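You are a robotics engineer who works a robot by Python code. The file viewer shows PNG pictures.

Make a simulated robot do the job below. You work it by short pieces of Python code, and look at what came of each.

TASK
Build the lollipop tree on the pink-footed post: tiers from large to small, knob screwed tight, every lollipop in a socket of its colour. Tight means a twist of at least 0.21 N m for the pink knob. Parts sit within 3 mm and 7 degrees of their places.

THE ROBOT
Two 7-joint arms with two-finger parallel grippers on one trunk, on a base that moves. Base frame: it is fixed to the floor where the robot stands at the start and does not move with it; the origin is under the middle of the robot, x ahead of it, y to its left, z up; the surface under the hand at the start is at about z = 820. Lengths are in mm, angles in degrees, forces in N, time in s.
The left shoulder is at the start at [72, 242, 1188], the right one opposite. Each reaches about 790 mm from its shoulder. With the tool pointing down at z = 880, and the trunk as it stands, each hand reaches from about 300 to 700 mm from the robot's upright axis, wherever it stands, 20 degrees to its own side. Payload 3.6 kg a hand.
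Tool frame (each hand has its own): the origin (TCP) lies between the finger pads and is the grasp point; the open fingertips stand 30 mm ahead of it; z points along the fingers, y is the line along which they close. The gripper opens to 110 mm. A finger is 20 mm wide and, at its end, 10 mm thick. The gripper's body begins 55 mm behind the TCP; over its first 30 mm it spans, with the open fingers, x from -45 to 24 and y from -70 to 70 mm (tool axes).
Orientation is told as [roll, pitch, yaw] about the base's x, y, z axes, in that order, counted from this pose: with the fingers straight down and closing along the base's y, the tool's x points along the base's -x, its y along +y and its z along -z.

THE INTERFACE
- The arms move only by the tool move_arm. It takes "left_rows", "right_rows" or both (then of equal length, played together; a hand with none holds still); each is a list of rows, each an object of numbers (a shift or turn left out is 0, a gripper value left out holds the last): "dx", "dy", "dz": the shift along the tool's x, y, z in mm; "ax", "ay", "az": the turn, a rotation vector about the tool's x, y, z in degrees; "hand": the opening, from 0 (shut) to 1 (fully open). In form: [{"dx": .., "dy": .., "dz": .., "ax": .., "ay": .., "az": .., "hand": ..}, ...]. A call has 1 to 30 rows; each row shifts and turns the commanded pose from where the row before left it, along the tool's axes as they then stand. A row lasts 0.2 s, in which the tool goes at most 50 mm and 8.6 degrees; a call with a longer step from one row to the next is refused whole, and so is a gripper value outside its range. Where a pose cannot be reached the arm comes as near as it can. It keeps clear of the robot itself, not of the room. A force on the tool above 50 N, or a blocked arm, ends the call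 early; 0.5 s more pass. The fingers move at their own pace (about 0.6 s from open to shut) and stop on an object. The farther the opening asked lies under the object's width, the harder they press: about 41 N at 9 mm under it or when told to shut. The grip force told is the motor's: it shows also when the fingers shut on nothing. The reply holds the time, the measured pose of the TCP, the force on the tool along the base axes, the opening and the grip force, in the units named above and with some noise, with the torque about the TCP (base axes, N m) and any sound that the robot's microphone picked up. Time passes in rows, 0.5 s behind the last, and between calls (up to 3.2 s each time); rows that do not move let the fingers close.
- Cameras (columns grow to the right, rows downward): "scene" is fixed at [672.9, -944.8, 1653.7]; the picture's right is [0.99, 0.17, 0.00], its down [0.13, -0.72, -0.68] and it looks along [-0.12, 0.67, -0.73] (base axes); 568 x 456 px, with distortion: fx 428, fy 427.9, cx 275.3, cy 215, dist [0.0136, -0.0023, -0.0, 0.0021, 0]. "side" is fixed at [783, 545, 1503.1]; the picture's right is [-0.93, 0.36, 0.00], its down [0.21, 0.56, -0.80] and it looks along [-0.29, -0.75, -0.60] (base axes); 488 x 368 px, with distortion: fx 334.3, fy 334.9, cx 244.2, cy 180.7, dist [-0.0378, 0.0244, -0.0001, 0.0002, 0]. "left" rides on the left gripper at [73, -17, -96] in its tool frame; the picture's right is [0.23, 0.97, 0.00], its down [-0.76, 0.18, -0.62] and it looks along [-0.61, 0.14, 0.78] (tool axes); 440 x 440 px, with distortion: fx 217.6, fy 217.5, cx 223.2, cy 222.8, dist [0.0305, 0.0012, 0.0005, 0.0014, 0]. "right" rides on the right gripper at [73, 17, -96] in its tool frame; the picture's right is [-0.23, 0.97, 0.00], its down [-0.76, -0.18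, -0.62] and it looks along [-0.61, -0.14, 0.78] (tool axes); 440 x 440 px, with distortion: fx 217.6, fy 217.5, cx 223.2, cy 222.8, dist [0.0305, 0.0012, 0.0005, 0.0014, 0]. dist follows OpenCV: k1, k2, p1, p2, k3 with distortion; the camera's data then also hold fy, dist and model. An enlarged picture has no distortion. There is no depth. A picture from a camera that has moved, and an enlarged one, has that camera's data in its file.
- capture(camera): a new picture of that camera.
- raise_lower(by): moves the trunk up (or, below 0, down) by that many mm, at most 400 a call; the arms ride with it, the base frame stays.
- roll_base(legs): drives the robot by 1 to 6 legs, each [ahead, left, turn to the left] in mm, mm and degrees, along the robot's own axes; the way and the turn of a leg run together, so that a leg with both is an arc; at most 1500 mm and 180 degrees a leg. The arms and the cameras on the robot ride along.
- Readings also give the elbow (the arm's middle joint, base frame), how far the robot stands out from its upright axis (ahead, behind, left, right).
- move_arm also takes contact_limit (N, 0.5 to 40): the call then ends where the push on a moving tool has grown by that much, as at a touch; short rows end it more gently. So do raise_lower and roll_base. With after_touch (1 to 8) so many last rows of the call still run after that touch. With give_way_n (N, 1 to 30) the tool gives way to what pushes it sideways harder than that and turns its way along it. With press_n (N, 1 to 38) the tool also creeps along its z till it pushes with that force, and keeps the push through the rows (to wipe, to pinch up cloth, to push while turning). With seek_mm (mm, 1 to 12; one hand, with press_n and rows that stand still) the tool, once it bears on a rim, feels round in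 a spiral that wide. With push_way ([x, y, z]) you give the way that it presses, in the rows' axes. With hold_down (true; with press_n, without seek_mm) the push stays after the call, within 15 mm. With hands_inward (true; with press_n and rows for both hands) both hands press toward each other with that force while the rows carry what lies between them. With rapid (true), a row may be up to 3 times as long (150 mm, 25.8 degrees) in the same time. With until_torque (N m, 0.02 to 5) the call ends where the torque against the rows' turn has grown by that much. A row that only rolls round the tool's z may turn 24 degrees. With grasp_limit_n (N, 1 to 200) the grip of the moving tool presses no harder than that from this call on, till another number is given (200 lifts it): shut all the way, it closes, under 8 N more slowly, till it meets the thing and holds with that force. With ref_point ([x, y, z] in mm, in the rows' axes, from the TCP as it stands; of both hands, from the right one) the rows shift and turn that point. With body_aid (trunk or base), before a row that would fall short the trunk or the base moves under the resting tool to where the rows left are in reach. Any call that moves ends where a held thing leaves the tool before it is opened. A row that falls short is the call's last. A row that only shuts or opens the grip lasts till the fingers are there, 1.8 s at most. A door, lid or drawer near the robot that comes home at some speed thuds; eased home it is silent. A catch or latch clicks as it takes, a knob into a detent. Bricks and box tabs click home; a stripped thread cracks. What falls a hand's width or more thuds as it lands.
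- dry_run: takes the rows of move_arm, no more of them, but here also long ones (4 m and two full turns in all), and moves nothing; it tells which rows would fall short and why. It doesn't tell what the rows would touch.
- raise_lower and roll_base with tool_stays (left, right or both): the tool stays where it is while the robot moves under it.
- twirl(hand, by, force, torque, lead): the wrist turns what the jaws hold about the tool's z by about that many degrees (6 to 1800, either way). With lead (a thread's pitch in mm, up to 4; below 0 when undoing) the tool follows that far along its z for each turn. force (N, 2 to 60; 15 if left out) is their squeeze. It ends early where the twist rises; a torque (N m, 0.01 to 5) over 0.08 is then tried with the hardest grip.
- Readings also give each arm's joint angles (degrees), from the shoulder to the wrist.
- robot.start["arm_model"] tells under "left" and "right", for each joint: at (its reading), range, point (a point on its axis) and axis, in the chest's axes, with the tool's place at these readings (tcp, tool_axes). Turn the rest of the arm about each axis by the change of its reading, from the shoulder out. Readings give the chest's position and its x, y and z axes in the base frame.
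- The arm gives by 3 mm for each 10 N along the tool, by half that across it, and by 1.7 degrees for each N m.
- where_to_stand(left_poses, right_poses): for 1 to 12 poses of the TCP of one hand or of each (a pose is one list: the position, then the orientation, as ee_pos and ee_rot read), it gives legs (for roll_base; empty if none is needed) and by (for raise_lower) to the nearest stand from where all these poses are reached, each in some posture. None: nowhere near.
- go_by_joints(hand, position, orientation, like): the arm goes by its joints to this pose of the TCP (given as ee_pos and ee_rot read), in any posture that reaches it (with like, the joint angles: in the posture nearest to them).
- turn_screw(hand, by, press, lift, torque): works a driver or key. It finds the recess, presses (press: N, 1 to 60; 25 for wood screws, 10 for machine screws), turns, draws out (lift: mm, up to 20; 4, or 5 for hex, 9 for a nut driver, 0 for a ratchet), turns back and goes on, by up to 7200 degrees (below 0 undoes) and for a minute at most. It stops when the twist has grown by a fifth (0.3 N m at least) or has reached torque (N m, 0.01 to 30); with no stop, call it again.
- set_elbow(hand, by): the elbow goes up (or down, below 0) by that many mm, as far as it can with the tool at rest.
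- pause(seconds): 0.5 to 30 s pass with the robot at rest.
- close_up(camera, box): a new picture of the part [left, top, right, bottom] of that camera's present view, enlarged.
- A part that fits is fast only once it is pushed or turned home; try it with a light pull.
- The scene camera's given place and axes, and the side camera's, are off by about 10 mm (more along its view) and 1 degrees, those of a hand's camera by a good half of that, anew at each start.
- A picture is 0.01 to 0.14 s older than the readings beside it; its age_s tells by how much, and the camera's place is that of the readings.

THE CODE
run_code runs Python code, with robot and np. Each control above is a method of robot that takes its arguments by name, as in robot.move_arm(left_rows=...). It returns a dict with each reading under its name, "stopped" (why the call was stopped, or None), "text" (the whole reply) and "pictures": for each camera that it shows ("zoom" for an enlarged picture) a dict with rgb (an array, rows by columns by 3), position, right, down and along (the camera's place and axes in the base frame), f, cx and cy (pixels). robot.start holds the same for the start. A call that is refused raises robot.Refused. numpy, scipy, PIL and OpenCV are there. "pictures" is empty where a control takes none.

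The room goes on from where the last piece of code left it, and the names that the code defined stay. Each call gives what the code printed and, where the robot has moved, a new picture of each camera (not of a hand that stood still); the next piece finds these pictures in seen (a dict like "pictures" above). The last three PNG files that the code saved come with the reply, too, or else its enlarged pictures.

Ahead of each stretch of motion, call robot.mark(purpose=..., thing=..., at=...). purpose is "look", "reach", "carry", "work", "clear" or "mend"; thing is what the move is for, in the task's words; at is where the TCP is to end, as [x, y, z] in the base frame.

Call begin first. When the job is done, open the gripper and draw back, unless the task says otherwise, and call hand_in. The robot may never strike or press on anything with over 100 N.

Request:
begin()

```text
The code runs in /workdir/runs/start0.
t: 0.0
left_ee_pos: [503.0, 189.0, 1227.6]
left_ee_rot: [0.0, 0.0, 0.1]
left_wrist_force: [1.0, -0.6, -0.3]
left_moment: [-0.01, 0.02, 0.01]
left_gripper_width: 110.0
left_grasp_force: 0.0
left_joint angles: [132.7, 32.6, -100.2, 82.1, 163.7, -128.7, 96.2]
left_elbow: [309.8, 386.3, 1341.5]
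right_ee_pos: [446.2, -269.6, 1188.8]
right_ee_rot: [0.0, 0.1, 0.0]
right_wrist_force: [-0.1, -0.6, 0.0]
right_moment: [0.04, 0.02, 0.02]
right_gripper_width: 110.1
right_grasp_force: 0.1
right_joint angles: [139.5, 51.1, -109.0, 102.8, -104.4, 121.6, -172.5]
right_elbow: [243.6, -469.2, 1325.6]
trunk travel left (down, up): [-304.0, 459.0]
robot x, y, heading: [1.3, -0.5, 0.0]
stands out: [557.0, 270.0, 457.0, 541.0]
chest position: [52.1, 0.3, 1190.4]
chest axes: [[0.9895, 0.0, -0.1442], [0.0, 1.0, 0.0], [0.1442, 0.0, 0.9895]]
at 0 s; pictures: scene, right, left, side
```

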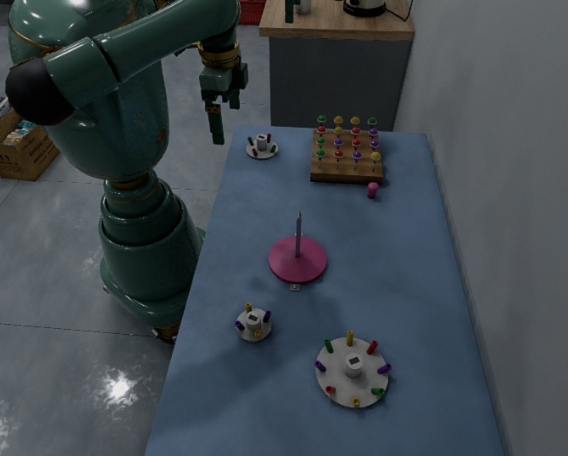

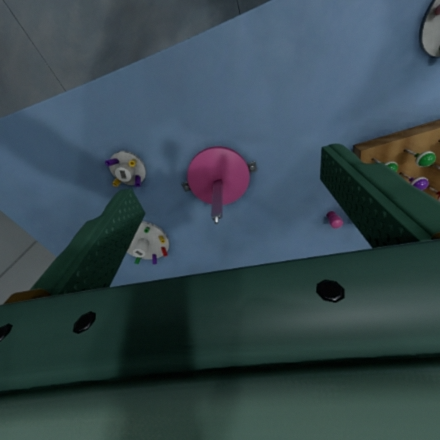

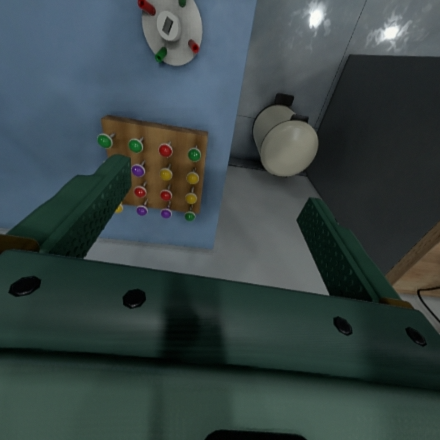

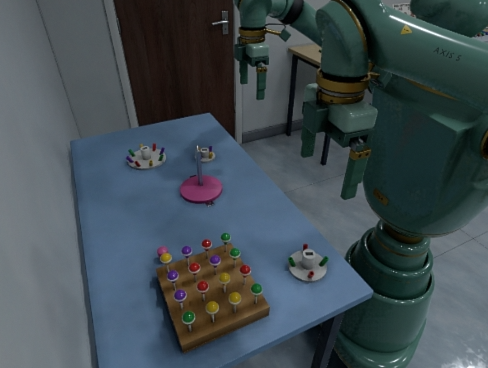

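```python
from PIL import Image
import json
print(robot.start.keys())
for k,v in robot.start['pictures'].items():
    print(k,{a:(b if a!='rgb' else b.shape) for a,b in v.items()})
print(robot.start['arm_model'])
def save(p,name,scale=1):
    im=Image.fromarray(np.asarray(p['rgb']).astype(np.uint8))
    if scale!=1: im=im.resize((int(im.width*scale),int(im.height*scale)),Image.LANCZOS)
    im.save(name)
Z={}
def zoom(cam,box,name):
    r=robot.close_up(camera=cam,box=box)
    p=r['pictures']['zoom']; Z[name]=p
    save(p,name+'.png')
    print(name,{a:(b if a!='rgb' else b.shape) for a,b in p.items()})
    return p
zoom('scene',[305,320,400,415],'s_big')
zoom('scene',[250,200,345,295],'s_post')
zoom('scene',[300,105,395,200],'s_rack')
```

```text
dict_keys(['stopped', 'text', 't', 'left_ee_pos', 'left_ee_rot', 'left_wrist_force', 'left_moment', 'left_gripper_width', 'left_grasp_force', 'left_joint angles', 'left_elbow', 'right_ee_pos', 'right_ee_rot', 'right_wrist_force', 'right_moment', 'right_gripper_width', 'right_grasp_force', 'right_joint angles', 'right_elbow', 'trunk travel left (down, up)', 'robot x, y, heading', 'stands out', 'chest position', 'chest axes', 'pictures', 'arm_model'])
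scene {'position': array([ 672.9, -944.8, 1653.7]), 'right': array([0.9852, 0.1714, 0.    ]), 'down': array([ 0.1256, -0.7218, -0.6806]), 'along': array([-0.1167,  0.6705, -0.7327]), 'f': 428.0, 'cx': 275.3, 'cy': 215.0, 'fy': 427.9, 'dist': array([ 0.0136, -0.0023, -0.    ,  0.0021,  0.    ]), 'model': 'radial', 'age_s': 0.097, 'rgb': (456, 568, 3)}
right {'position': array([ 372. , -252.1, 1284.3]), 'right': array([ 0.2275,  0.9738, -0.0015]), 'down': array([ 0.7618, -0.177 ,  0.6232]), 'along': array([ 0.6066, -0.1429, -0.782 ]), 'f': 217.6, 'cx': 223.2, 'cy': 222.8, 'fy': 217.5, 'dist': array([0.0305, 0.0012, 0.0005, 0.0014, 0.    ]), 'model': 'radial', 'age_s': 0.033, 'rgb': (440, 440, 3)}
left {'position': array([ 429.8,  173.1, 1323.3]), 'right': array([-0.2281,  0.9736,  0.    ]), 'down': array([0.7622, 0.1786, 0.6223]), 'along': array([ 0.6059,  0.1419, -0.7828]), 'f': 217.6, 'cx': 223.2, 'cy': 222.8, 'fy': 217.5, 'dist': array([0.0305, 0.0012, 0.0005, 0.0014, 0.    ]), 'model': 'radial', 'age_s': 0.02, 'rgb': (440, 440, 3)}
side {'position': array([ 783. ,  545. , 1503.1]), 'right': array([-0.9343,  0.3564,  0.    ]), 'down': array([ 0.2129,  0.5581, -0.802 ]), 'along': array([-0.2858, -0.7494, -0.5973]), 'f': 334.3, 'cx': 244.2, 'cy': 180.7, 'fy': 334.9, 'dist': array([-0.0378,  0.0244, -0.0001,  0.0002,  0.    ]), 'model': 'radial', 'age_s': 0.073, 'rgb': (368, 488, 3)}
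{'left': {'at': [132.7, 32.62, -100.16, 82.11, 163.68, -128.69, 96.2], 'range': [[-66.0, 170.0], [-23.0, 147.0], [-147.0, 147.0], [2.0, 144.0], [-164.0, 164.0], [-164.0, 164.0], [-172.0, 172.0]], 'point': [[19.3, 173.7, 0.2], [19.3, 241.8, 0.2], [77.2, 292.2, 53.7], [227.2, 385.8, 185.2], [297.4, 335.8, 229.1], [412.8, 189.5, 289.2], [420.7, 189.5, 234.7]], 'axis': [[0.0, -1.0, 0.0], [-0.6786, 0.0, 0.7345], [-0.6187, -0.5391, -0.5715], [0.5981, 0.1485, -0.7875], [-0.5895, 0.7472, -0.3068], [-0.924, 0.0927, 0.371], [-0.144, 0.0002, 0.9896]], 'slides': [False, False, False, False, False, False, False], 'tcp': [440.2, 189.4, 101.1], 'tool_axes': [[-0.9896, -0.0011, -0.144], [-0.0011, 1.0, -0.0003], [0.144, -0.0002, -0.9896]]}, 'right': {'at': [139.48, 51.1, -108.99, 102.75, -104.36, 121.6, -172.46], 'range': [[-66.0, 170.0], [-23.0, 147.0], [-147.0, 147.0], [2.0, 144.0], [-164.0, 164.0], [-164.0, 164.0], [-172.0, 172.0]], 'point': [[19.3, -173.6, 0.2], [19.3, -241.7, 0.2], [57.5, -314.5, 44.9], [167.7, -467.1, 159.4], [240.9, -416.2, 196.8], [361.8, -269.2, 242.7], [369.7, -269.2, 188.3]], 'axis': [[0.0, -1.0, 0.0], [0.7605, 0.0, -0.6493], [0.4078, -0.7782, 0.4776], [-0.5547, 0.2044, 0.8066], [0.6174, 0.751, 0.2343], [-0.04, 0.8584, -0.5114], [0.1444, -0.0001, -0.9895]], 'slides': [False, False, False, False, False, False, False], 'tcp': [389.2, -269.2, 54.7], 'tool_axes': [[-0.9895, 0.0003, -0.1444], [0.0004, 1.0, 0.0], [0.1444, -0.0001, -0.9895]]}}
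s_big {'position': array([ 672.9, -944.8, 1653.7]), 'right': array([0.9852, 0.1714, 0.    ]), 'down': array([ 0.1256, -0.7218, -0.6806]), 'along': array([-0.1167,  0.6705, -0.7327]), 'f': 2047.1, 'cx': -83.5, 'cy': -500.7, 'age_s': 0.097, 'rgb': (453, 568, 3)}
s_post {'position': array([ 672.9, -944.8, 1653.7]), 'right': array([0.9852, 0.1714, 0.    ]), 'down': array([ 0.1256, -0.7218, -0.6806]), 'along': array([-0.1167,  0.6705, -0.7327]), 'f': 2041.6, 'cx': 178.3, 'cy': 71.5, 'age_s': 0.097, 'rgb': (453, 568, 3)}
s_rack {'position': array([ 672.9, -944.8, 1653.7]), 'right': array([0.9852, 0.1714, 0.    ]), 'down': array([ 0.1256, -0.7218, -0.6806]), 'along': array([-0.1167,  0.6705, -0.7327]), 'f': 2041.6, 'cx': -59.4, 'cy': 524.3, 'age_s': 0.097, 'rgb': (453, 568, 3)}
at 0 s; pictures: s_big.png, s_post.png, s_rack.png
```

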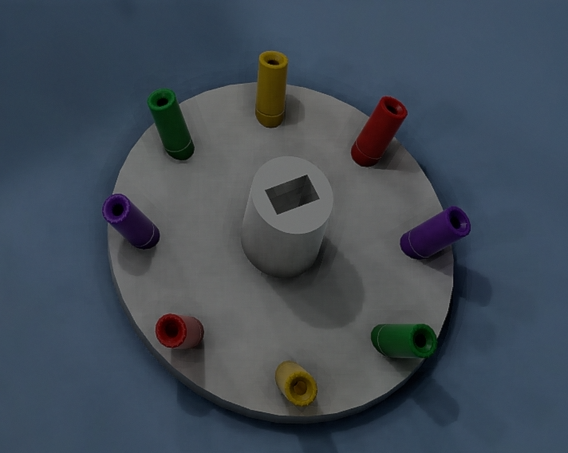

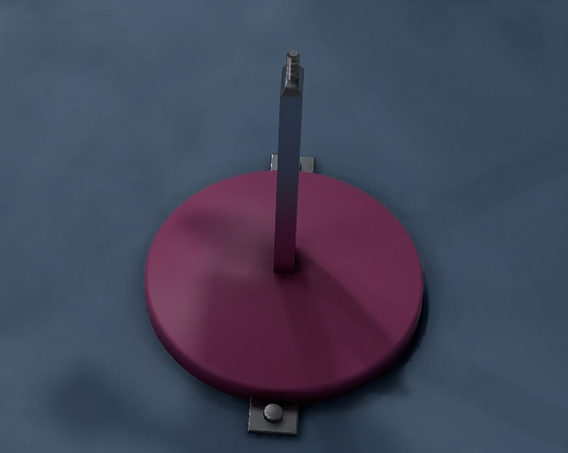

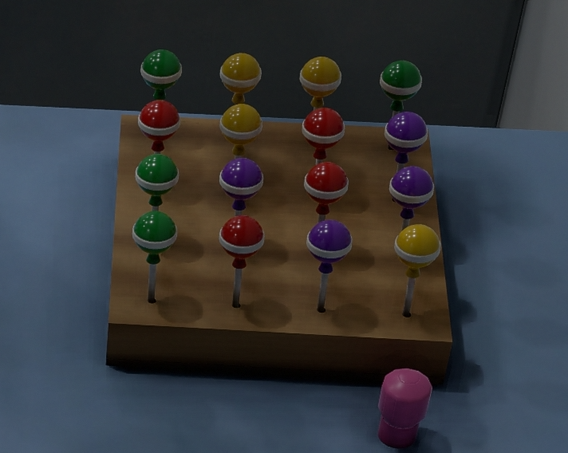

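```python
zoom('scene',[215,285,295,365],'s_small')
zoom('scene',[222,110,302,190],'s_mid')
zoom('side',[275,230,345,300],'d_mid')
```

```text
s_small {'position': array([ 672.9, -944.8, 1653.7]), 'right': array([0.9852, 0.1714, 0.    ]), 'down': array([ 0.1256, -0.7218, -0.6806]), 'along': array([-0.1167,  0.6705, -0.7327]), 'f': 2427.4, 'cx': 399.3, 'cy': -397.0, 'age_s': 0.097, 'rgb': (453, 568, 3)}
s_mid {'position': array([ 672.9, -944.8, 1653.7]), 'right': array([0.9852, 0.1714, 0.    ]), 'down': array([ 0.1256, -0.7218, -0.6806]), 'along': array([-0.1167,  0.6705, -0.7327]), 'f': 2424.8, 'cx': 359.4, 'cy': 594.8, 'age_s': 0.097, 'rgb': (453, 568, 3)}
d_mid {'position': array([ 783. ,  545. , 1503.1]), 'right': array([-0.9343,  0.3564,  0.    ]), 'down': array([ 0.2129,  0.5581, -0.802 ]), 'along': array([-0.2858, -0.7494, -0.5973]), 'f': 1762.2, 'cx': -104.8, 'cy': -259.9, 'age_s': 0.073, 'rgb': (372, 488, 3)}
at 0 s; pictures: s_small.png, s_mid.png, d_mid.png
```

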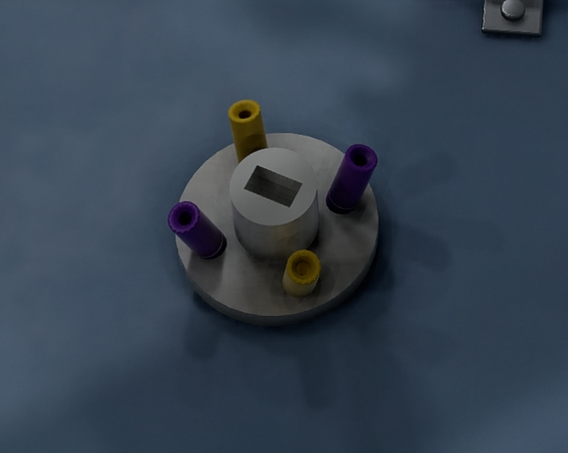

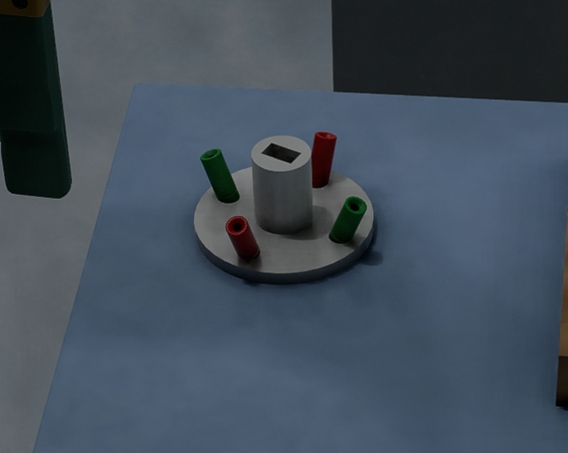

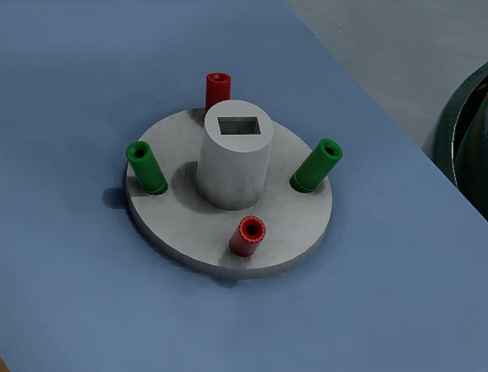

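```python
zoom('side',[165,135,240,210],'d_post')
zoom('side',[145,225,280,360],'d_rack')
zoom('side',[115,125,185,190],'d_big')
```

```text
d_post {'position': array([ 783. ,  545. , 1503.1]), 'right': array([-0.9343,  0.3564,  0.    ]), 'down': array([ 0.2129,  0.5581, -0.802 ]), 'along': array([-0.2858, -0.7494, -0.5973]), 'f': 1659.1, 'cx': 451.5, 'cy': 226.8, 'age_s': 0.073, 'rgb': (372, 488, 3)}
d_rack {'position': array([ 783. ,  545. , 1503.1]), 'right': array([-0.9343,  0.3564,  0.    ]), 'down': array([ 0.2129,  0.5581, -0.802 ]), 'along': array([-0.2858, -0.7494, -0.5973]), 'f': 910.4, 'cx': 331.3, 'cy': -120.6, 'age_s': 0.073, 'rgb': (372, 488, 3)}
d_big {'position': array([ 783. ,  545. , 1503.1]), 'right': array([-0.9343,  0.3564,  0.    ]), 'down': array([ 0.2129,  0.5581, -0.802 ]), 'along': array([-0.2858, -0.7494, -0.5973]), 'f': 1907.6, 'cx': 784.1, 'cy': 318.9, 'age_s': 0.073, 'rgb': (372, 488, 3)}
at 0 s; pictures: d_post.png, d_rack.png, d_big.png
```

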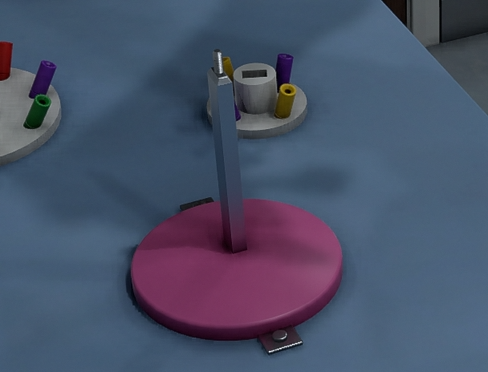

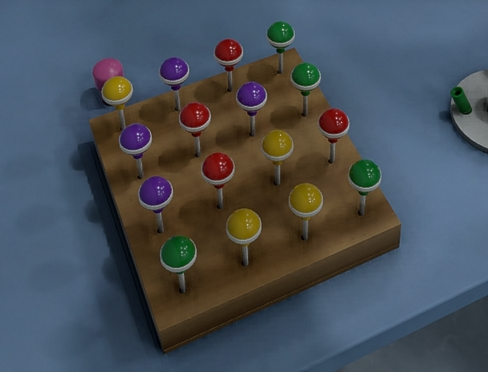

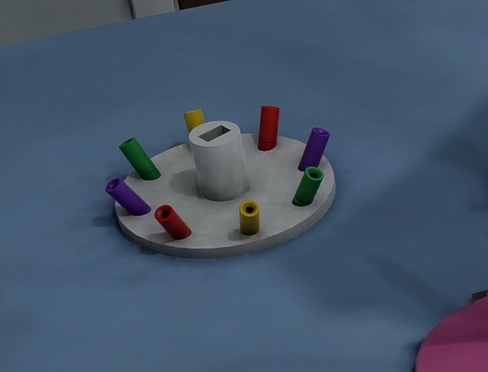

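```python
zoom('right',[175,140,265,230],'r_post')
zoom('right',[90,135,160,205],'r_small')
zoom('right',[110,205,180,275],'r_big')
```

```text
r_post {'position': array([ 372. , -252.1, 1284.3]), 'right': array([ 0.2275,  0.9738, -0.0015]), 'down': array([ 0.7618, -0.177 ,  0.6232]), 'along': array([ 0.6066, -0.1429, -0.782 ]), 'f': 1065.4, 'cx': 235.6, 'cy': 404.3, 'age_s': 0.033, 'rgb': (440, 440, 3)}
r_small {'position': array([ 372. , -252.1, 1284.3]), 'right': array([ 0.2275,  0.9738, -0.0015]), 'down': array([ 0.7618, -0.177 ,  0.6232]), 'along': array([ 0.6066, -0.1429, -0.782 ]), 'f': 1375.0, 'cx': 835.7, 'cy': 551.7, 'age_s': 0.033, 'rgb': (440, 440, 3)}
r_big {'position': array([ 372. , -252.1, 1284.3]), 'right': array([ 0.2275,  0.9738, -0.0015]), 'down': array([ 0.7618, -0.177 ,  0.6232]), 'along': array([ 0.6066, -0.1429, -0.782 ]), 'f': 1370.3, 'cx': 709.6, 'cy': 111.9, 'age_s': 0.033, 'rgb': (440, 440, 3)}
at 0 s; pictures: r_post.png, r_small.png, r_big.png
```

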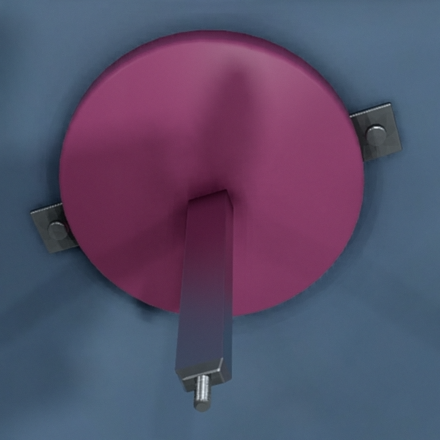

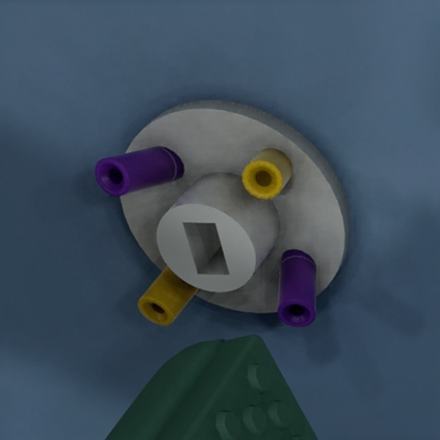

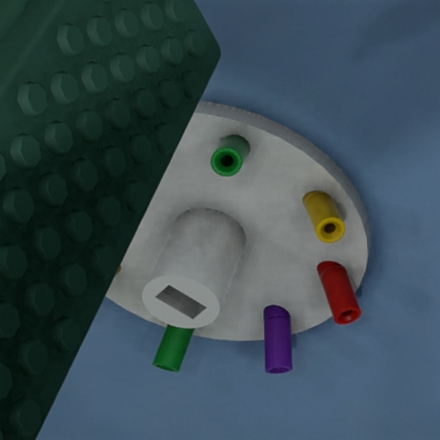

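```python
zoom('left',[90,105,215,230],'l_rack')
zoom('left',[130,0,210,80],'l_mid')
zoom('right',[305,190,365,250],'r_knob')
```

```text
l_rack {'position': array([ 429.8,  173.1, 1323.3]), 'right': array([-0.2281,  0.9736,  0.    ]), 'down': array([0.7622, 0.1786, 0.6223]), 'along': array([ 0.6059,  0.1419, -0.7828]), 'f': 771.6, 'cx': 468.5, 'cy': 414.4, 'age_s': 0.02, 'rgb': (440, 440, 3)}
l_mid {'position': array([ 429.8,  173.1, 1323.3]), 'right': array([-0.2281,  0.9736,  0.    ]), 'down': array([0.7622, 0.1786, 0.6223]), 'along': array([ 0.6059,  0.1419, -0.7828]), 'f': 1216.2, 'cx': 513.2, 'cy': 1217.4, 'age_s': 0.02, 'rgb': (440, 440, 3)}
r_knob {'position': array([ 372. , -252.1, 1284.3]), 'right': array([ 0.2275,  0.9738, -0.0015]), 'down': array([ 0.7618, -0.177 ,  0.6232]), 'along': array([ 0.6066, -0.1429, -0.782 ]), 'f': 1604.4, 'cx': -594.5, 'cy': 240.6, 'age_s': 0.033, 'rgb': (440, 440, 3)}
at 0 s; pictures: l_rack.png, l_mid.png, r_knob.png
```

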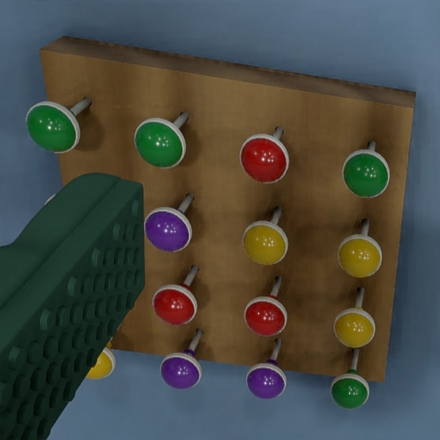

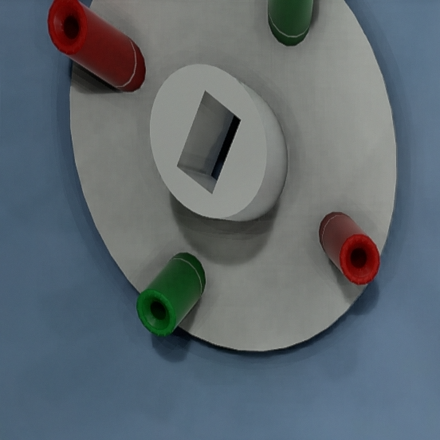

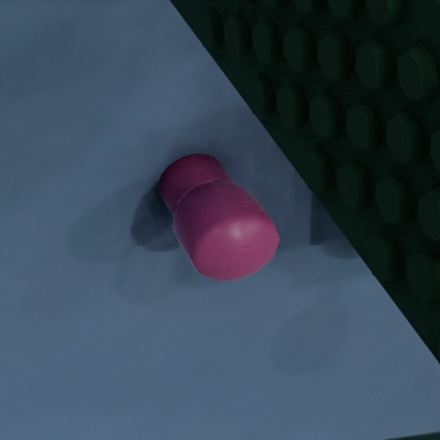

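```python
import cv2
from scipy.spatial.transform import Rotation as Rot
from scipy.optimize import least_squares
np.set_printoptions(precision=2,suppress=True,linewidth=160)
def ray(p,uv):
    x=(uv[0]-p['cx'])/p['f']; y=(uv[1]-p['cy'])/p.get('fy',p['f'])
    d=p['right']*x+p['down']*y+p['along']
    return p['position'],d/np.linalg.norm(d)
def tri(obs):
    A=np.zeros((3,3));b=np.zeros(3)
    rs=[ray(Z[n],uv) for n,uv in obs]
    for o,d in rs:
        M=np.eye(3)-np.outer(d,d);A+=M;b+=M@o
    X=np.linalg.solve(A,b)
    return X,[round(float(np.linalg.norm(np.cross(X-o,d))),1) for o,d in rs]
pts={
'posttop':[('s_post',(293,54)),('d_post',(218,51)),('r_post',(202,406))],
'boltS':[('s_post',(273,411)),('r_post',(57,231))],
'boltN':[('d_post',(280,335)),('r_post',(376,135))],
'bighub':[('s_big',(292,194)),('d_big',(215,133)),('r_big',(181,301))],
'smallhub':[('s_small',(273,186)),('d_post',(255,73)),('r_small',(206,248))],
'midhub':[('s_mid',(281,153)),('d_mid',(239,125)),('l_mid',(209,142))],
'knobtop':[('s_rack',(406,383)),('d_rack',(108,68)),('r_knob',(236,252))],
'L00':[('s_rack',(155,231)),('d_rack',(281,35)),('l_rack',(53,127))],
'L03':[('s_rack',(161,70)),('d_rack',(365,176)),('l_rack',(366,174))],
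'L33':[('s_rack',(401,80)),('d_rack',(179,254)),('l_rack',(350,391))],
'L30':[('s_rack',(417,246)),('d_rack',(117,91))],
'h00':[('s_rack',(152,300)),('d_rack',(280,72)),('l_rack',(88,100))],
}
for k,o in pts.items(): print(k,*tri(o))
```

```text
posttop [ 608.19 -317.7   986.19] [7.8, 3.6, 5.7]
boltS [ 616.43 -396.32  814.64] [8.3, 8.3]
boltN [ 595.58 -239.34  820.13] [4.4, 4.4]
bighub [ 752.17 -575.32  866.08] [8.5, 3.8, 5.8]
smallhub [ 539.75 -510.05  848.27] [10.1, 0.8, 9.6]
midhub [437.55  85.78 866.15] [13.3, 1.9, 11.6]
knobtop [778.14 -59.22 857.56] [10.4, 7.0, 7.1]
L00 [624.11 -10.43 900.45] [12.3, 4.2, 9.4]
L03 [611.42 155.62 898.49] [12.0, 5.0, 7.7]
L33 [762.59 167.52 899.48] [11.2, 6.9, 5.1]
L30 [778.03   4.86 902.5 ] [7.6, 7.6]
h00 [625.94 -11.77 849.5 ] [12.7, 3.6, 9.9]
at 0 s; pictures: none, as the robot has not moved
```

```python
import time
for n in Z: Z[n]['cam']={'s':'scene','d':'side','r':'right','l':'left'}[n[0]]
CAMS=['scene','side','right','left']
corr={c:np.zeros(6) for c in CAMS}
def campose(p,cr=None):
    cr=corr if cr is None else cr
    if '_R' not in p:
        R=np.stack([p['right'],p['down'],p['along']],1).astype(float)
        U,_,Vt=np.linalg.svd(R); p['_R']=U@Vt
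    R=p['_R']; c=cr[p['cam']]
    return R@Rot.from_rotvec(np.radians(c[:3])).as_matrix(), np.asarray(p['position'],float)+R@c[3:6]
def proj(p,X,cr=None):
    R,t=campose(p,cr)
    Y=(np.asarray(X,float)-t)@R
    x=Y[...,0]/Y[...,2]; y=Y[...,1]/Y[...,2]
    if 'dist' in p and p['dist'] is not None:
        k1,k2,p1,p2,k3=p['dist']; r2=x*x+y*y; g=1+k1*r2+k2*r2**2+k3*r2**3
        x,y=x*g+2*p1*x*y+p2*(r2+2*x*x), y*g+p1*(r2+2*y*y)+2*p2*x*y
    return np.stack([p['f']*x+p['cx'],p.get('fy',p['f'])*y+p['cy']],-1)
def ray(p,uv,cr=None):
    R,t=campose(p,cr)
    x=(uv[0]-p['cx'])/p['f']; y=(uv[1]-p['cy'])/p.get('fy',p['f'])
    if 'dist' in p and p['dist'] is not None:
        x,y=cv2.undistortPoints(np.array([[[x,y]]],float),np.eye(3),np.asarray(p['dist'],float))[0,0]
    d=R@np.array([x,y,1.]); return t,d/np.linalg.norm(d)
def onz(n,uv,z):
    o,d=ray(Z[n] if isinstance(n,str) else n,uv); return o+d*(z-o[2])/d[2]
sL=[[(155,231),(157,175),(159,121),(161,70)],[(242,238),(241,179),(241,125),(240,74)],[(329,242),(326,184),(323,129),(320,77)],[(417,246),(412,188),(406,132),(401,80)]]
dL=[[(281,35),(305,77),(334,123),(365,176)],[(229,53),(251,97),(277,146),(306,200)],[(174,72),(195,117),(218,169),(244,227)],[(117,91),(135,140),(156,193),(179,254)]]
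lL=[[(53,127),(160,143),(264,158),(366,174)],[None,(168,229),(265,242),(360,256)],[None,(175,304),(265,316),(355,328)],[None,(181,371),(266,381),(350,391)]]
for i in range(4):
    for j in range(4):
        o=[('s_rack',sL[i][j]),('d_rack',dL[i][j])]
        if lL[i][j]: o.append(('l_rack',lL[i][j]))
        pts[f'L{i}{j}']=o
pts.update({
'bG1':[('s_big',(162,98)),('d_big',(314,172)),('r_big',(227,162))],
'bY1':[('s_big',(273,60)),('d_big',(249,207)),('r_big',(329,228))],
'bR1':[('s_big',(393,107)),('d_big',(164,212)),('r_big',(347,316))],
'bP1':[('s_big',(457,221)),('d_big',(114,184))],
'bP2':[('s_big',(117,208)),('d_big',(320,131))],
'sY1':[('s_small',(245,111)),('d_post',(287,90)),('r_small',(263,178))],
'sP1':[('s_small',(360,157)),('r_small',(297,311))],
'sP2':[('s_small',(184,217)),('d_post',(286,57)),('r_small',(113,176))],
'sY2':[('s_small',(303,266)),('r_small',(157,309))],
'mR1':[('s_mid',(237,224)),('d_mid',(218,77)),('l_mid',(69,25))],
'mG1':[('s_mid',(355,204)),('d_mid',(138,151)),('l_mid',(157,312))],
'mR2':[('s_mid',(325,136)),('d_mid',(252,229)),('l_mid',(360,259))],
'mG2':[('s_mid',(211,154)),('d_mid',(331,149))],
})
def BA(pts,cons=None,sig=1.5,free=CAMS,verbose=True):
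    names=list(pts)
    X0=np.array([tri(pts[k])[0] for k in names])
    x0=np.concatenate([np.concatenate([corr[c] for c in free]),X0.ravel()])
    nf=6*len(free)
    def unpack(x):
        cr=dict(corr); cr.update({c:x[6*i:6*i+6] for i,c in enumerate(free)})
        return cr,dict(zip(names,x[nf:].reshape(-1,3)))
    def res(x):
        cr,P=unpack(x); r=[]
        for k in names:
            for n,uv in pts[k]: r.extend((proj(Z[n],P[k],cr)-uv)/sig)
        for c in free:
            s=np.array([.6,.6,.6,6,6,9]) if c in('scene','side') else np.array([.35,.35,.35,3.5,3.5,4])
            r.extend(cr[c]/s)
        if cons: r.extend(cons(P))
        return np.array(r)
    s=least_squares(res,x0,loss='soft_l1',f_scale=2)
    cr,P=unpack(s.x)
    if verbose:
        for c in free: print(c,cr[c])
        for k in names: print(k,P[k],[round(float(np.linalg.norm(proj(Z[n],P[k],cr)-uv)),1) for n,uv in pts[k]])
    return cr,P
def cons(P):
    r=[]
    for g in ([k for k in P if k[0]=='L'],['bG1','bY1','bR1','bP1','bP2'],['sY1','sY2','sP1','sP2'],['mR1','mR2','mG1','mG2'],['boltS','boltN']):
        z=np.array([P[k][2] for k in g]); r.extend((z-z.mean())/0.7)
    r.append((P['boltS'][2]-825)/4)
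    r.append((P['bighub'][2]-P['midhub'][2])/3)
    return r
cr,P=BA(pts,cons)
corr.update(cr)
```

```text
scene [  0.45  -0.57   0.15 -11.13   1.82  -0.84]
side [ 0.1   0.3   0.06  4.42 -4.32 -7.65]
right [ 0.19 -0.18  0.09 -0.5   1.44  6.82]
left [ 0.08  0.37 -0.22  1.64  0.05  2.02]
posttop [ 595.38 -318.26  993.91] [0.2, 0.4, 0.3]
boltS [ 602.13 -396.48  827.69] [0.4, 0.5]
boltN [ 589.15 -240.34  827.44] [0.6, 0.4]
bighub [ 738.98 -572.45  872.44] [0.1, 0.7, 0.4]
smallhub [ 528.75 -507.92  856.13] [0.2, 0.4, 0.1]
midhub [426.7   88.51 872.09] [0.2, 0.2, 0.0]
knobtop [764.94 -63.6  863.56] [0.4, 0.6, 0.4]
L00 [612.8   -5.79 906.52] [1.0, 0.5, 0.7]
L03 [599.49 158.83 906.08] [0.4, 0.3, 0.1]
L33 [749.54 171.48 906.32] [0.4, 0.4, 0.1]
L30 [762.9    6.34 906.3 ] [0.3, 0.4]
h00 [614.42  -7.04 856.01] [0.6, 0.3, 0.7]
L01 [608.57  48.71 906.19] [0.2, 0.5, 0.2]
L02 [603.73 103.51 906.2 ] [0.4, 0.3, 0.2]
L10 [662.96  -2.11 906.04] [0.5, 0.7]
L11 [658.45  52.93 906.21] [0.3, 0.6, 0.2]
L12 [653.94 107.82 906.06] [0.3, 0.3, 0.5]
L13 [649.37 162.78 906.11] [0.6, 0.3, 0.5]
L20 [712.93   2.27 906.1 ] [0.2, 0.3]
L21 [708.39  56.85 906.17] [0.3, 0.5, 0.4]
L22 [704.   111.74 906.17] [0.1, 0.3, 0.2]
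L23 [699.52 167.39 906.14] [0.4, 0.1, 0.3]
L31 [758.98  61.25 906.18] [0.2, 0.2, 0.3]
L32 [754.02 116.17 906.41] [0.4, 0.4, 0.3]
bG1 [ 684.91 -530.83  854.29] [0.2, 0.8, 0.4]
bY1 [ 729.64 -505.19  853.96] [0.3, 0.5, 0.9]
bR1 [ 780.51 -518.28  854.35] [0.5, 0.5, 1.1]
bP1 [ 806.47 -563.6   854.09] [0.3, 0.6]
bP2 [ 671.66 -581.78  854.16] [0.2, 0.3]
sY1 [ 511.31 -478.11  854.78] [0.5, 1.3, 0.8]
sP1 [ 557.95 -489.91  854.86] [0.1, 0.1]
sP2 [ 499.22 -525.21  854.79] [0.0, 0.3, 0.1]
sY2 [ 546.1  -536.89  854.81] [0.2, 0.1]
mR1 [411.24  45.71 855.04] [0.5, 0.6, 0.2]
mG1 [469.9   72.97 854.94] [0.7, 0.5, 0.1]
mR2 [442.5  131.61 854.52] [0.8, 0.4, 0.2]
mG2 [383.7  104.68 854.69] [0.5, 0.3]
at 0 s; pictures: none, as the robot has not moved
```

```python
from scipy.ndimage import map_coordinates, gaussian_filter
from PIL import ImageDraw
def zoom(cam,box,name,show=True):
    r=robot.close_up(camera=cam,box=[float(b) for b in box])
    p=r['pictures']['zoom']; p['cam']=cam; Z[name]=p
    if show: save(p,name+'.png')
    return p
def unit(v): v=np.asarray(v,float); return v/np.linalg.norm(v)
def basis(a):
    a=unit(a); u=np.cross(a,[0.3,0.2,0.9]) if abs(a@unit([0.3,0.2,0.9]))<0.95 else np.cross(a,[1,0,0]); u=unit(u); return u,np.cross(a,u)
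def circ(c,a,r,n=48,t=None):
    u,v=basis(a); t=np.linspace(0,2*np.pi,n,endpoint=False) if t is None else t
    P_=np.asarray(c)+r*(np.outer(np.cos(t),u)+np.outer(np.sin(t),v)); T=-np.outer(np.sin(t),u)+np.outer(np.cos(t),v)
    return P_,T
def seg(a,b,n=8,m=0.12):
    a=np.asarray(a,float);b=np.asarray(b,float); s=np.linspace(m,1-m,n)
    return a+np.outer(s,b-a),np.tile(unit(b-a),(n,1))
def cyl_sil(a,b,r,o,n=6,m=0.1):
    a=np.asarray(a,float);b=np.asarray(b,float); ax=unit(b-a); w=o-a; w=w-ax*(w@ax); D=np.linalg.norm(w); w=w/D; s=np.cross(ax,w)
    out=[]
    for sg in(1,-1):
        off=r*(w*r/D+sg*s*np.sqrt(1-(r/D)**2)); out.append(seg(a+off,b+off,n,m))
    return np.vstack([out[0][0],out[1][0]]),np.vstack([out[0][1],out[1][1]])
def sph_sil(c,r,o,n=32):
    d=np.asarray(c)-o; D=np.linalg.norm(d); d=d/D
    return circ(np.asarray(c)-d*r*r/D,d,r*np.sqrt(1-(r/D)**2),n)
def cat(L): return np.vstack([l[0] for l in L]),np.vstack([l[1] for l in L])
def overlay(n,Xs,fn,scale=2,box=None,gain=1.5,extra=None):
    p=Z[n]; a=np.clip(np.asarray(p['rgb']).astype(float)*gain,0,255).astype(np.uint8)
    im=Image.fromarray(a)
    x0,y0=0,0
    if box is not None: im=im.crop(box); x0,y0=box[:2]
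    im=im.resize((int(im.width*scale),int(im.height*scale)),Image.BICUBIC); d=ImageDraw.Draw(im)
    if Xs is not None and len(Xs):
        for u,v in proj(p,Xs).reshape(-1,2):
            u=(u-x0+.5)*scale-.5; v=(v-y0+.5)*scale-.5; d.ellipse([u-1,v-1,u+1,v+1],fill=(0,255,255))
    if extra is not None:
        for u,v in extra:
            u=(u-x0+.5)*scale-.5; v=(v-y0+.5)*scale-.5; d.ellipse([u-1,v-1,u+1,v+1],fill=(255,128,0))
    if fn: im.save(fn)
    return im
def prep(p):
    if '_g' not in p:
        a=np.sqrt(np.asarray(p['rgb']).astype(float)+4)
        p['_g']=np.stack([gaussian_filter(a[...,i],0.8) for i in range(3)])
    return p['_g']
def edges(p,X,T,w,thr=0.12):
    g=prep(p); uv=proj(p,X); t=proj(p,X+0.2*T)-uv; t/=np.linalg.norm(t,axis=1)[:,None]+1e-12; nrm=np.stack([-t[:,1],t[:,0]],1)
    s=np.arange(-w-1,w+1.01,0.25)
    prof=0
    for k in(-1.,0,1.):
        q=uv[:,None,:]+nrm[:,None,:]*s[None,:,None]+k*t[:,None,:]
        prof=prof+np.stack([map_coordinates(g[i],[q[...,1],q[...,0]],order=1,mode='nearest') for i in range(3)])/3
    gr=np.sqrt(((prof[:,:,4:]-prof[:,:,:-4])**2).sum(0)); s2=s[2:-2]
    i=np.argmax(gr*np.exp(-0.5*(s2/(w*1.2))**2),1); ii=np.arange(len(X))
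    for _ in range(3):
        ip=np.clip(i+1,0,len(s2)-1); im_=np.clip(i-1,0,len(s2)-1)
        i=np.where(gr[ii,ip]>gr[ii,i],ip,np.where(gr[ii,im_]>gr[ii,i],im_,i))
    H,W=g.shape[1:]
    ok=(gr[ii,i]>thr)&(i>0)&(i<len(s2)-1)&(uv[:,0]>3)&(uv[:,0]<W-4)&(uv[:,1]>3)&(uv[:,1]<H-4)
    return uv+nrm*s2[i][:,None],nrm,ok
def fit(model,par,free,imgs,ws=(8,5,3,2),prior=None,verbose=True,cams=(),extra=None,wt=None):
    """model(par,o,name)->(X,T[,vis]); free: list of keys; cams: cameras whose mounts are adjusted too"""
    par=dict(par); cams=list(cams)
    for w in ws:
        E={}
        for n in imgs:
            m=model(par,campose(Z[n])[1],n); e,nr,ok=edges(Z[n],m[0],m[1],w)
            if len(m)>2: ok=ok&m[2]
            E[n]=(e,nr,ok)
        def un(x):
            q=dict(par); q.update(zip(free,x)); c=dict(corr)
            for i,k in enumerate(cams): c[k]=x[len(free)+6*i:len(free)+6*i+6]
            return q,c
        def res(x):
            q,c=un(x); r=[]
            for n in imgs:
                X=model(q,campose(Z[n],c)[1],n)[0]; e,nr,ok=E[n]
                r.append(((proj(Z[n],X,c)-e)*nr).sum(1)[ok]*(wt.get(n,1) if wt else 1))
            if prior: r.append(np.array([(q[k]-m)/s for k,(m,s) in prior.items()]))
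            for k in cams: r.append(c[k]/(np.array([.6,.6,.6,6,6,9]) if k in('scene','side') else np.array([.35,.35,.35,3.5,3.5,4])))
            if extra: r.append(np.asarray(extra(q,c)))
            return np.concatenate(r)
        x0=np.concatenate([[par[k] for k in free]]+[corr[k] for k in cams])
        s=least_squares(res,x0,loss='cauchy',f_scale=max(0.6,w/4),x_scale=1.0,max_nfev=40)
        par,c=un(s.x)
        if cams: corr.update(c)
    if verbose:
        print({k:round(float(par[k]),2) for k in free},'med|r|',round(float(np.median(np.abs(s.fun))),2),'n',len(s.fun))
    return par
def Rz(a): return Rot.from_euler('z',a,degrees=True).as_matrix()
def hit_cyl(X,o,a,b,r):
    # is the ray from X to o blocked by the cylinder a-b
    d=o-X; d/=np.linalg.norm(d,axis=1)[:,None]; ax=b-a; L=np.linalg.norm(ax); ax=ax/L
    s=np.arange(1.0,160,1.0); Q=X[:,None,:]+d[:,None,:]*s[None,:,None]-a
    h=Q@ax; rr=np.linalg.norm(Q-h[...,None]*ax,axis=2)
    return ((h>0.15)&(h<L-0.15)&(rr<r-0.25)).any(1)
def tier_frame(q):
    R=Rot.from_rotvec(np.radians([q.get('rx',0),q.get('ry',0),0])).as_matrix()@Rz(q['yaw']); return R,np.array([q['x'],q['y'],q['z']])
def tier_socks(q):
    R,c=tier_frame(q); out=[]
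    for i in range(q['n']):
        a=np.radians(q['a0']+360/q['n']*i); e=np.array([np.cos(a),np.sin(a),0]); tl=np.radians(q['tilt'])
        ax=e*np.sin(tl)+np.array([0,0,np.cos(tl)]); m=e*q['rm']+[0,0,q['zm']]
        out.append((c+R@m,R@ax))
    return out
def tier_solids(q):
    R,c=tier_frame(q); up=R[:,2]
    return [(c,c+up*q['td'],q['Rd']),(c,c+up*q['H'],q['Rh'])]+[(m-ax*30,m,q['rs']) for m,ax in tier_socks(q)]
_vis={}
def tier_model(q,o,n,vis=False,occ=()):
    R,c=tier_frame(q); up=R[:,2]; L=[]
    L.append(circ(c+up*q['td'],up,q['Rd'],64)); L.append(circ(c+up*q['H'],up,q['Rh'],40))
    L.append(cyl_sil(c+up*q['td'],c+up*q['H'],q['Rh'],o,8))
    K=[c+R@np.array([sx*q['a']/2,sy*q['b']/2,q['H']]) for sx,sy in((1,1),(-1,1),(-1,-1),(1,-1))]
    for i in range(4): L.append(seg(K[i],K[(i+1)%4],10 if i%2==0 else 6,0.15))
    for m,ax in tier_socks(q):
        L.append(cyl_sil(m-ax*q.get('ls',17),m-ax*1.0,q['rs'],o,8,0.02))
        X,T=circ(m-ax*q.get('dr',0.5),ax,q['rs'],20); L.append((X,T))
    X,T=cat(L)
    key=(n,q['n'],round(q['Rd']/5))
    if vis or key not in _vis:
        v=np.ones(len(X),bool)
        for a,b,r in list(tier_solids(q))+list(occ): v&=~hit_cyl(X,o,a,b,r)
        _vis[key]=v
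    return X,T,_vis[key]
for k,n,uvs in(('big','s_big',[(264,189),(307,175),(319,198),(277,214)]),('small','s_small',[(259,166),(302,183),(289,207),(244,190)]),('mid','l_mid',[(205,91),(241,119),(212,194),(177,166)])):
    C=np.array([onz(n,uv,P[k+'hub'][2]) for uv in uvs]); print(k,[(round(np.linalg.norm(C[(i+1)%4]-C[i]),1),round(np.degrees(np.arctan2(*(C[(i+1)%4]-C[i])[1::-1])),1)) for i in range(4)])
for k,h in(('b','bighub'),('s','smallhub'),('m','midhub')):
    print([(n,round(np.linalg.norm((P[n]-P[h])[:2]),1),round(np.degrees(np.arctan2(*(P[n]-P[h])[1::-1])),1)) for n in P if n[0]==k and n[1] in'GYRP'])
print('disc',[np.linalg.norm((onz('s_big',uv,834)-P['bighub'])[:2]) for uv in[(108,232),(455,262),(280,85),(285,412)]])
print('disc',[np.linalg.norm((onz('s_small',uv,834)-P['smallhub'])[:2]) for uv in[(175,225),(379,222),(285,133),(275,315)]])
print('disc',[np.linalg.norm((onz('d_mid',uv,834)-P['midhub'])[:2]) for uv in[(126,180),(333,195),(235,265)]])
print('table',[onz('scene_0',uv,822) if 0 else 0 for uv in []])
for c in CAMS: Z[c+'_0']=robot.start['pictures'][c]; Z[c+'_0']['cam']=c
print('table',[onz('scene_0',uv,822) for uv in [(235,126),(426,133),(147,455),(502,455)]],[onz('side_0',uv,822) for uv in [(209,114),(70,139),(373,292)]])
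```

```text
big [(np.float64(18.7), np.float64(28.1)), (np.float64(10.2), np.float64(-59.8)), (np.float64(18.6), np.float64(-149.4)), (np.float64(11.0), np.float64(121.0))]
small [(np.float64(17.7), np.float64(-13.7)), (np.float64(10.8), np.float64(-104.4)), (np.float64(18.2), np.float64(167.4)), (np.float64(11.2), np.float64(72.9))]
mid [(np.float64(10.6), np.float64(71.4)), (np.float64(18.9), np.float64(-19.8)), (np.float64(10.7), np.float64(-110.5)), (np.float64(18.5), np.float64(160.0))]
[('bG1', np.float64(68.2), np.float64(142.4)), ('bY1', np.float64(67.9), np.float64(97.9)), ('bR1', np.float64(68.3), np.float64(52.5)), ('bP1', np.float64(68.1), np.float64(7.5)), ('bP2', np.float64(68.0), np.float64(-172.1))]
[('sY1', np.float64(34.5), np.float64(120.3)), ('sP1', np.float64(34.3), np.float64(31.7)), ('sP2', np.float64(34.2), np.float64(-149.7)), ('sY2', np.float64(33.8), np.float64(-59.1))]
[('mR1', np.float64(45.5), np.float64(-109.9)), ('mG1', np.float64(45.9), np.float64(-19.8)), ('mR2', np.float64(45.9), np.float64(69.9)), ('mG2', np.float64(45.9), np.float64(159.4))]
disc [np.float64(70.52914675193202), np.float64(70.41847372453462), np.float64(67.07257575397784), np.float64(70.52959970154178)]
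disc [np.float64(37.68054570248808), np.float64(38.861888714456), np.float64(35.58216813343657), np.float64(39.93939534023997)]
disc [np.float64(50.17319751011429), np.float64(49.08239699358539), np.float64(50.58566050222819)]
table []
table [array([312.63, 200.1 , 822.  ]), array([931.59, 261.93, 822.  ]), array([ 396.79, -782.85,  822.  ]), array([1002.48, -673.71,  822.  ])] [array([ 408.09, -869.18,  822.  ]), array([1019.83, -850.48,  822.  ]), array([316.14, 213.49, 822.  ])]
at 0 s; pictures: none, as the robot has not moved
```

```python
base=dict(z=824,td=8,Rh=15,a=18.6,b=10.7,rs=5.3,dr=0.5)
T={}
T['big']=dict(base,x=739,y=-572.4,yaw=30,Rd=70,H=48,n=8,a0=-22.3,rm=68.1,zm=30,tilt=30)
T['mid']=dict(base,x=426.7,y=88.5,yaw=-20,Rd=50,H=48,n=4,a0=0,rm=45.9,zm=31,tilt=20)
T['small']=dict(base,x=528.7,y=-507.9,yaw=-14,Rd=38,H=32,n=4,a0=45,rm=34.2,zm=31,tilt=20)
IM={'big':['s_big','d_big','r_big'],'mid':['s_mid','d_mid','l_mid'],'small':['s_small','d_post','r_small']}
fr=['x','y','yaw','Rd','td','H','Rh','a','b','a0','rm','zm','tilt','rs']
for k in T:
    T[k]=fit(tier_model,T[k],fr,IM[k],ws=(8,6,4,3,2))
    ims=[]
    for n in IM[k]:
        X,_,v=tier_model(T[k],campose(Z[n])[1],n,True); ims.append(overlay(n,X[v],None,1.3))
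    W=sum(i.width for i in ims); im=Image.new('RGB',(W,max(i.height for i in ims))); x=0
    for i in ims: im.paste(i,(x,0)); x+=i.width
    im.save(f'ov_{k}.png')
```

```text
{'x': 739.12, 'y': -572.61, 'yaw': 30.31, 'Rd': 70.27, 'td': 6.33, 'H': 48.7, 'Rh': 16.08, 'a': 18.69, 'b': 10.66, 'a0': -22.62, 'rm': 68.75, 'zm': 30.43, 'tilt': 28.08, 'rs': 5.94} med|r| 0.39 n 1128
{'x': 426.9, 'y': 88.35, 'yaw': -19.97, 'Rd': 49.17, 'td': 5.95, 'H': 48.2, 'Rh': 16.04, 'a': 18.72, 'b': 10.62, 'a0': -0.01, 'rm': 46.12, 'zm': 31.15, 'tilt': 20.61, 'rs': 6.04} med|r| 0.31 n 779
{'x': 528.81, 'y': -507.93, 'yaw': -14.26, 'Rd': 38.13, 'td': 6.21, 'H': 32.25, 'Rh': 16.03, 'a': 18.69, 'b': 10.66, 'a0': 44.84, 'rm': 34.57, 'zm': 31.89, 'tilt': 17.27, 'rs': 6.1} med|r| 0.27 n 788
at 0 s; pictures: ov_big.png, ov_mid.png, ov_small.png
```

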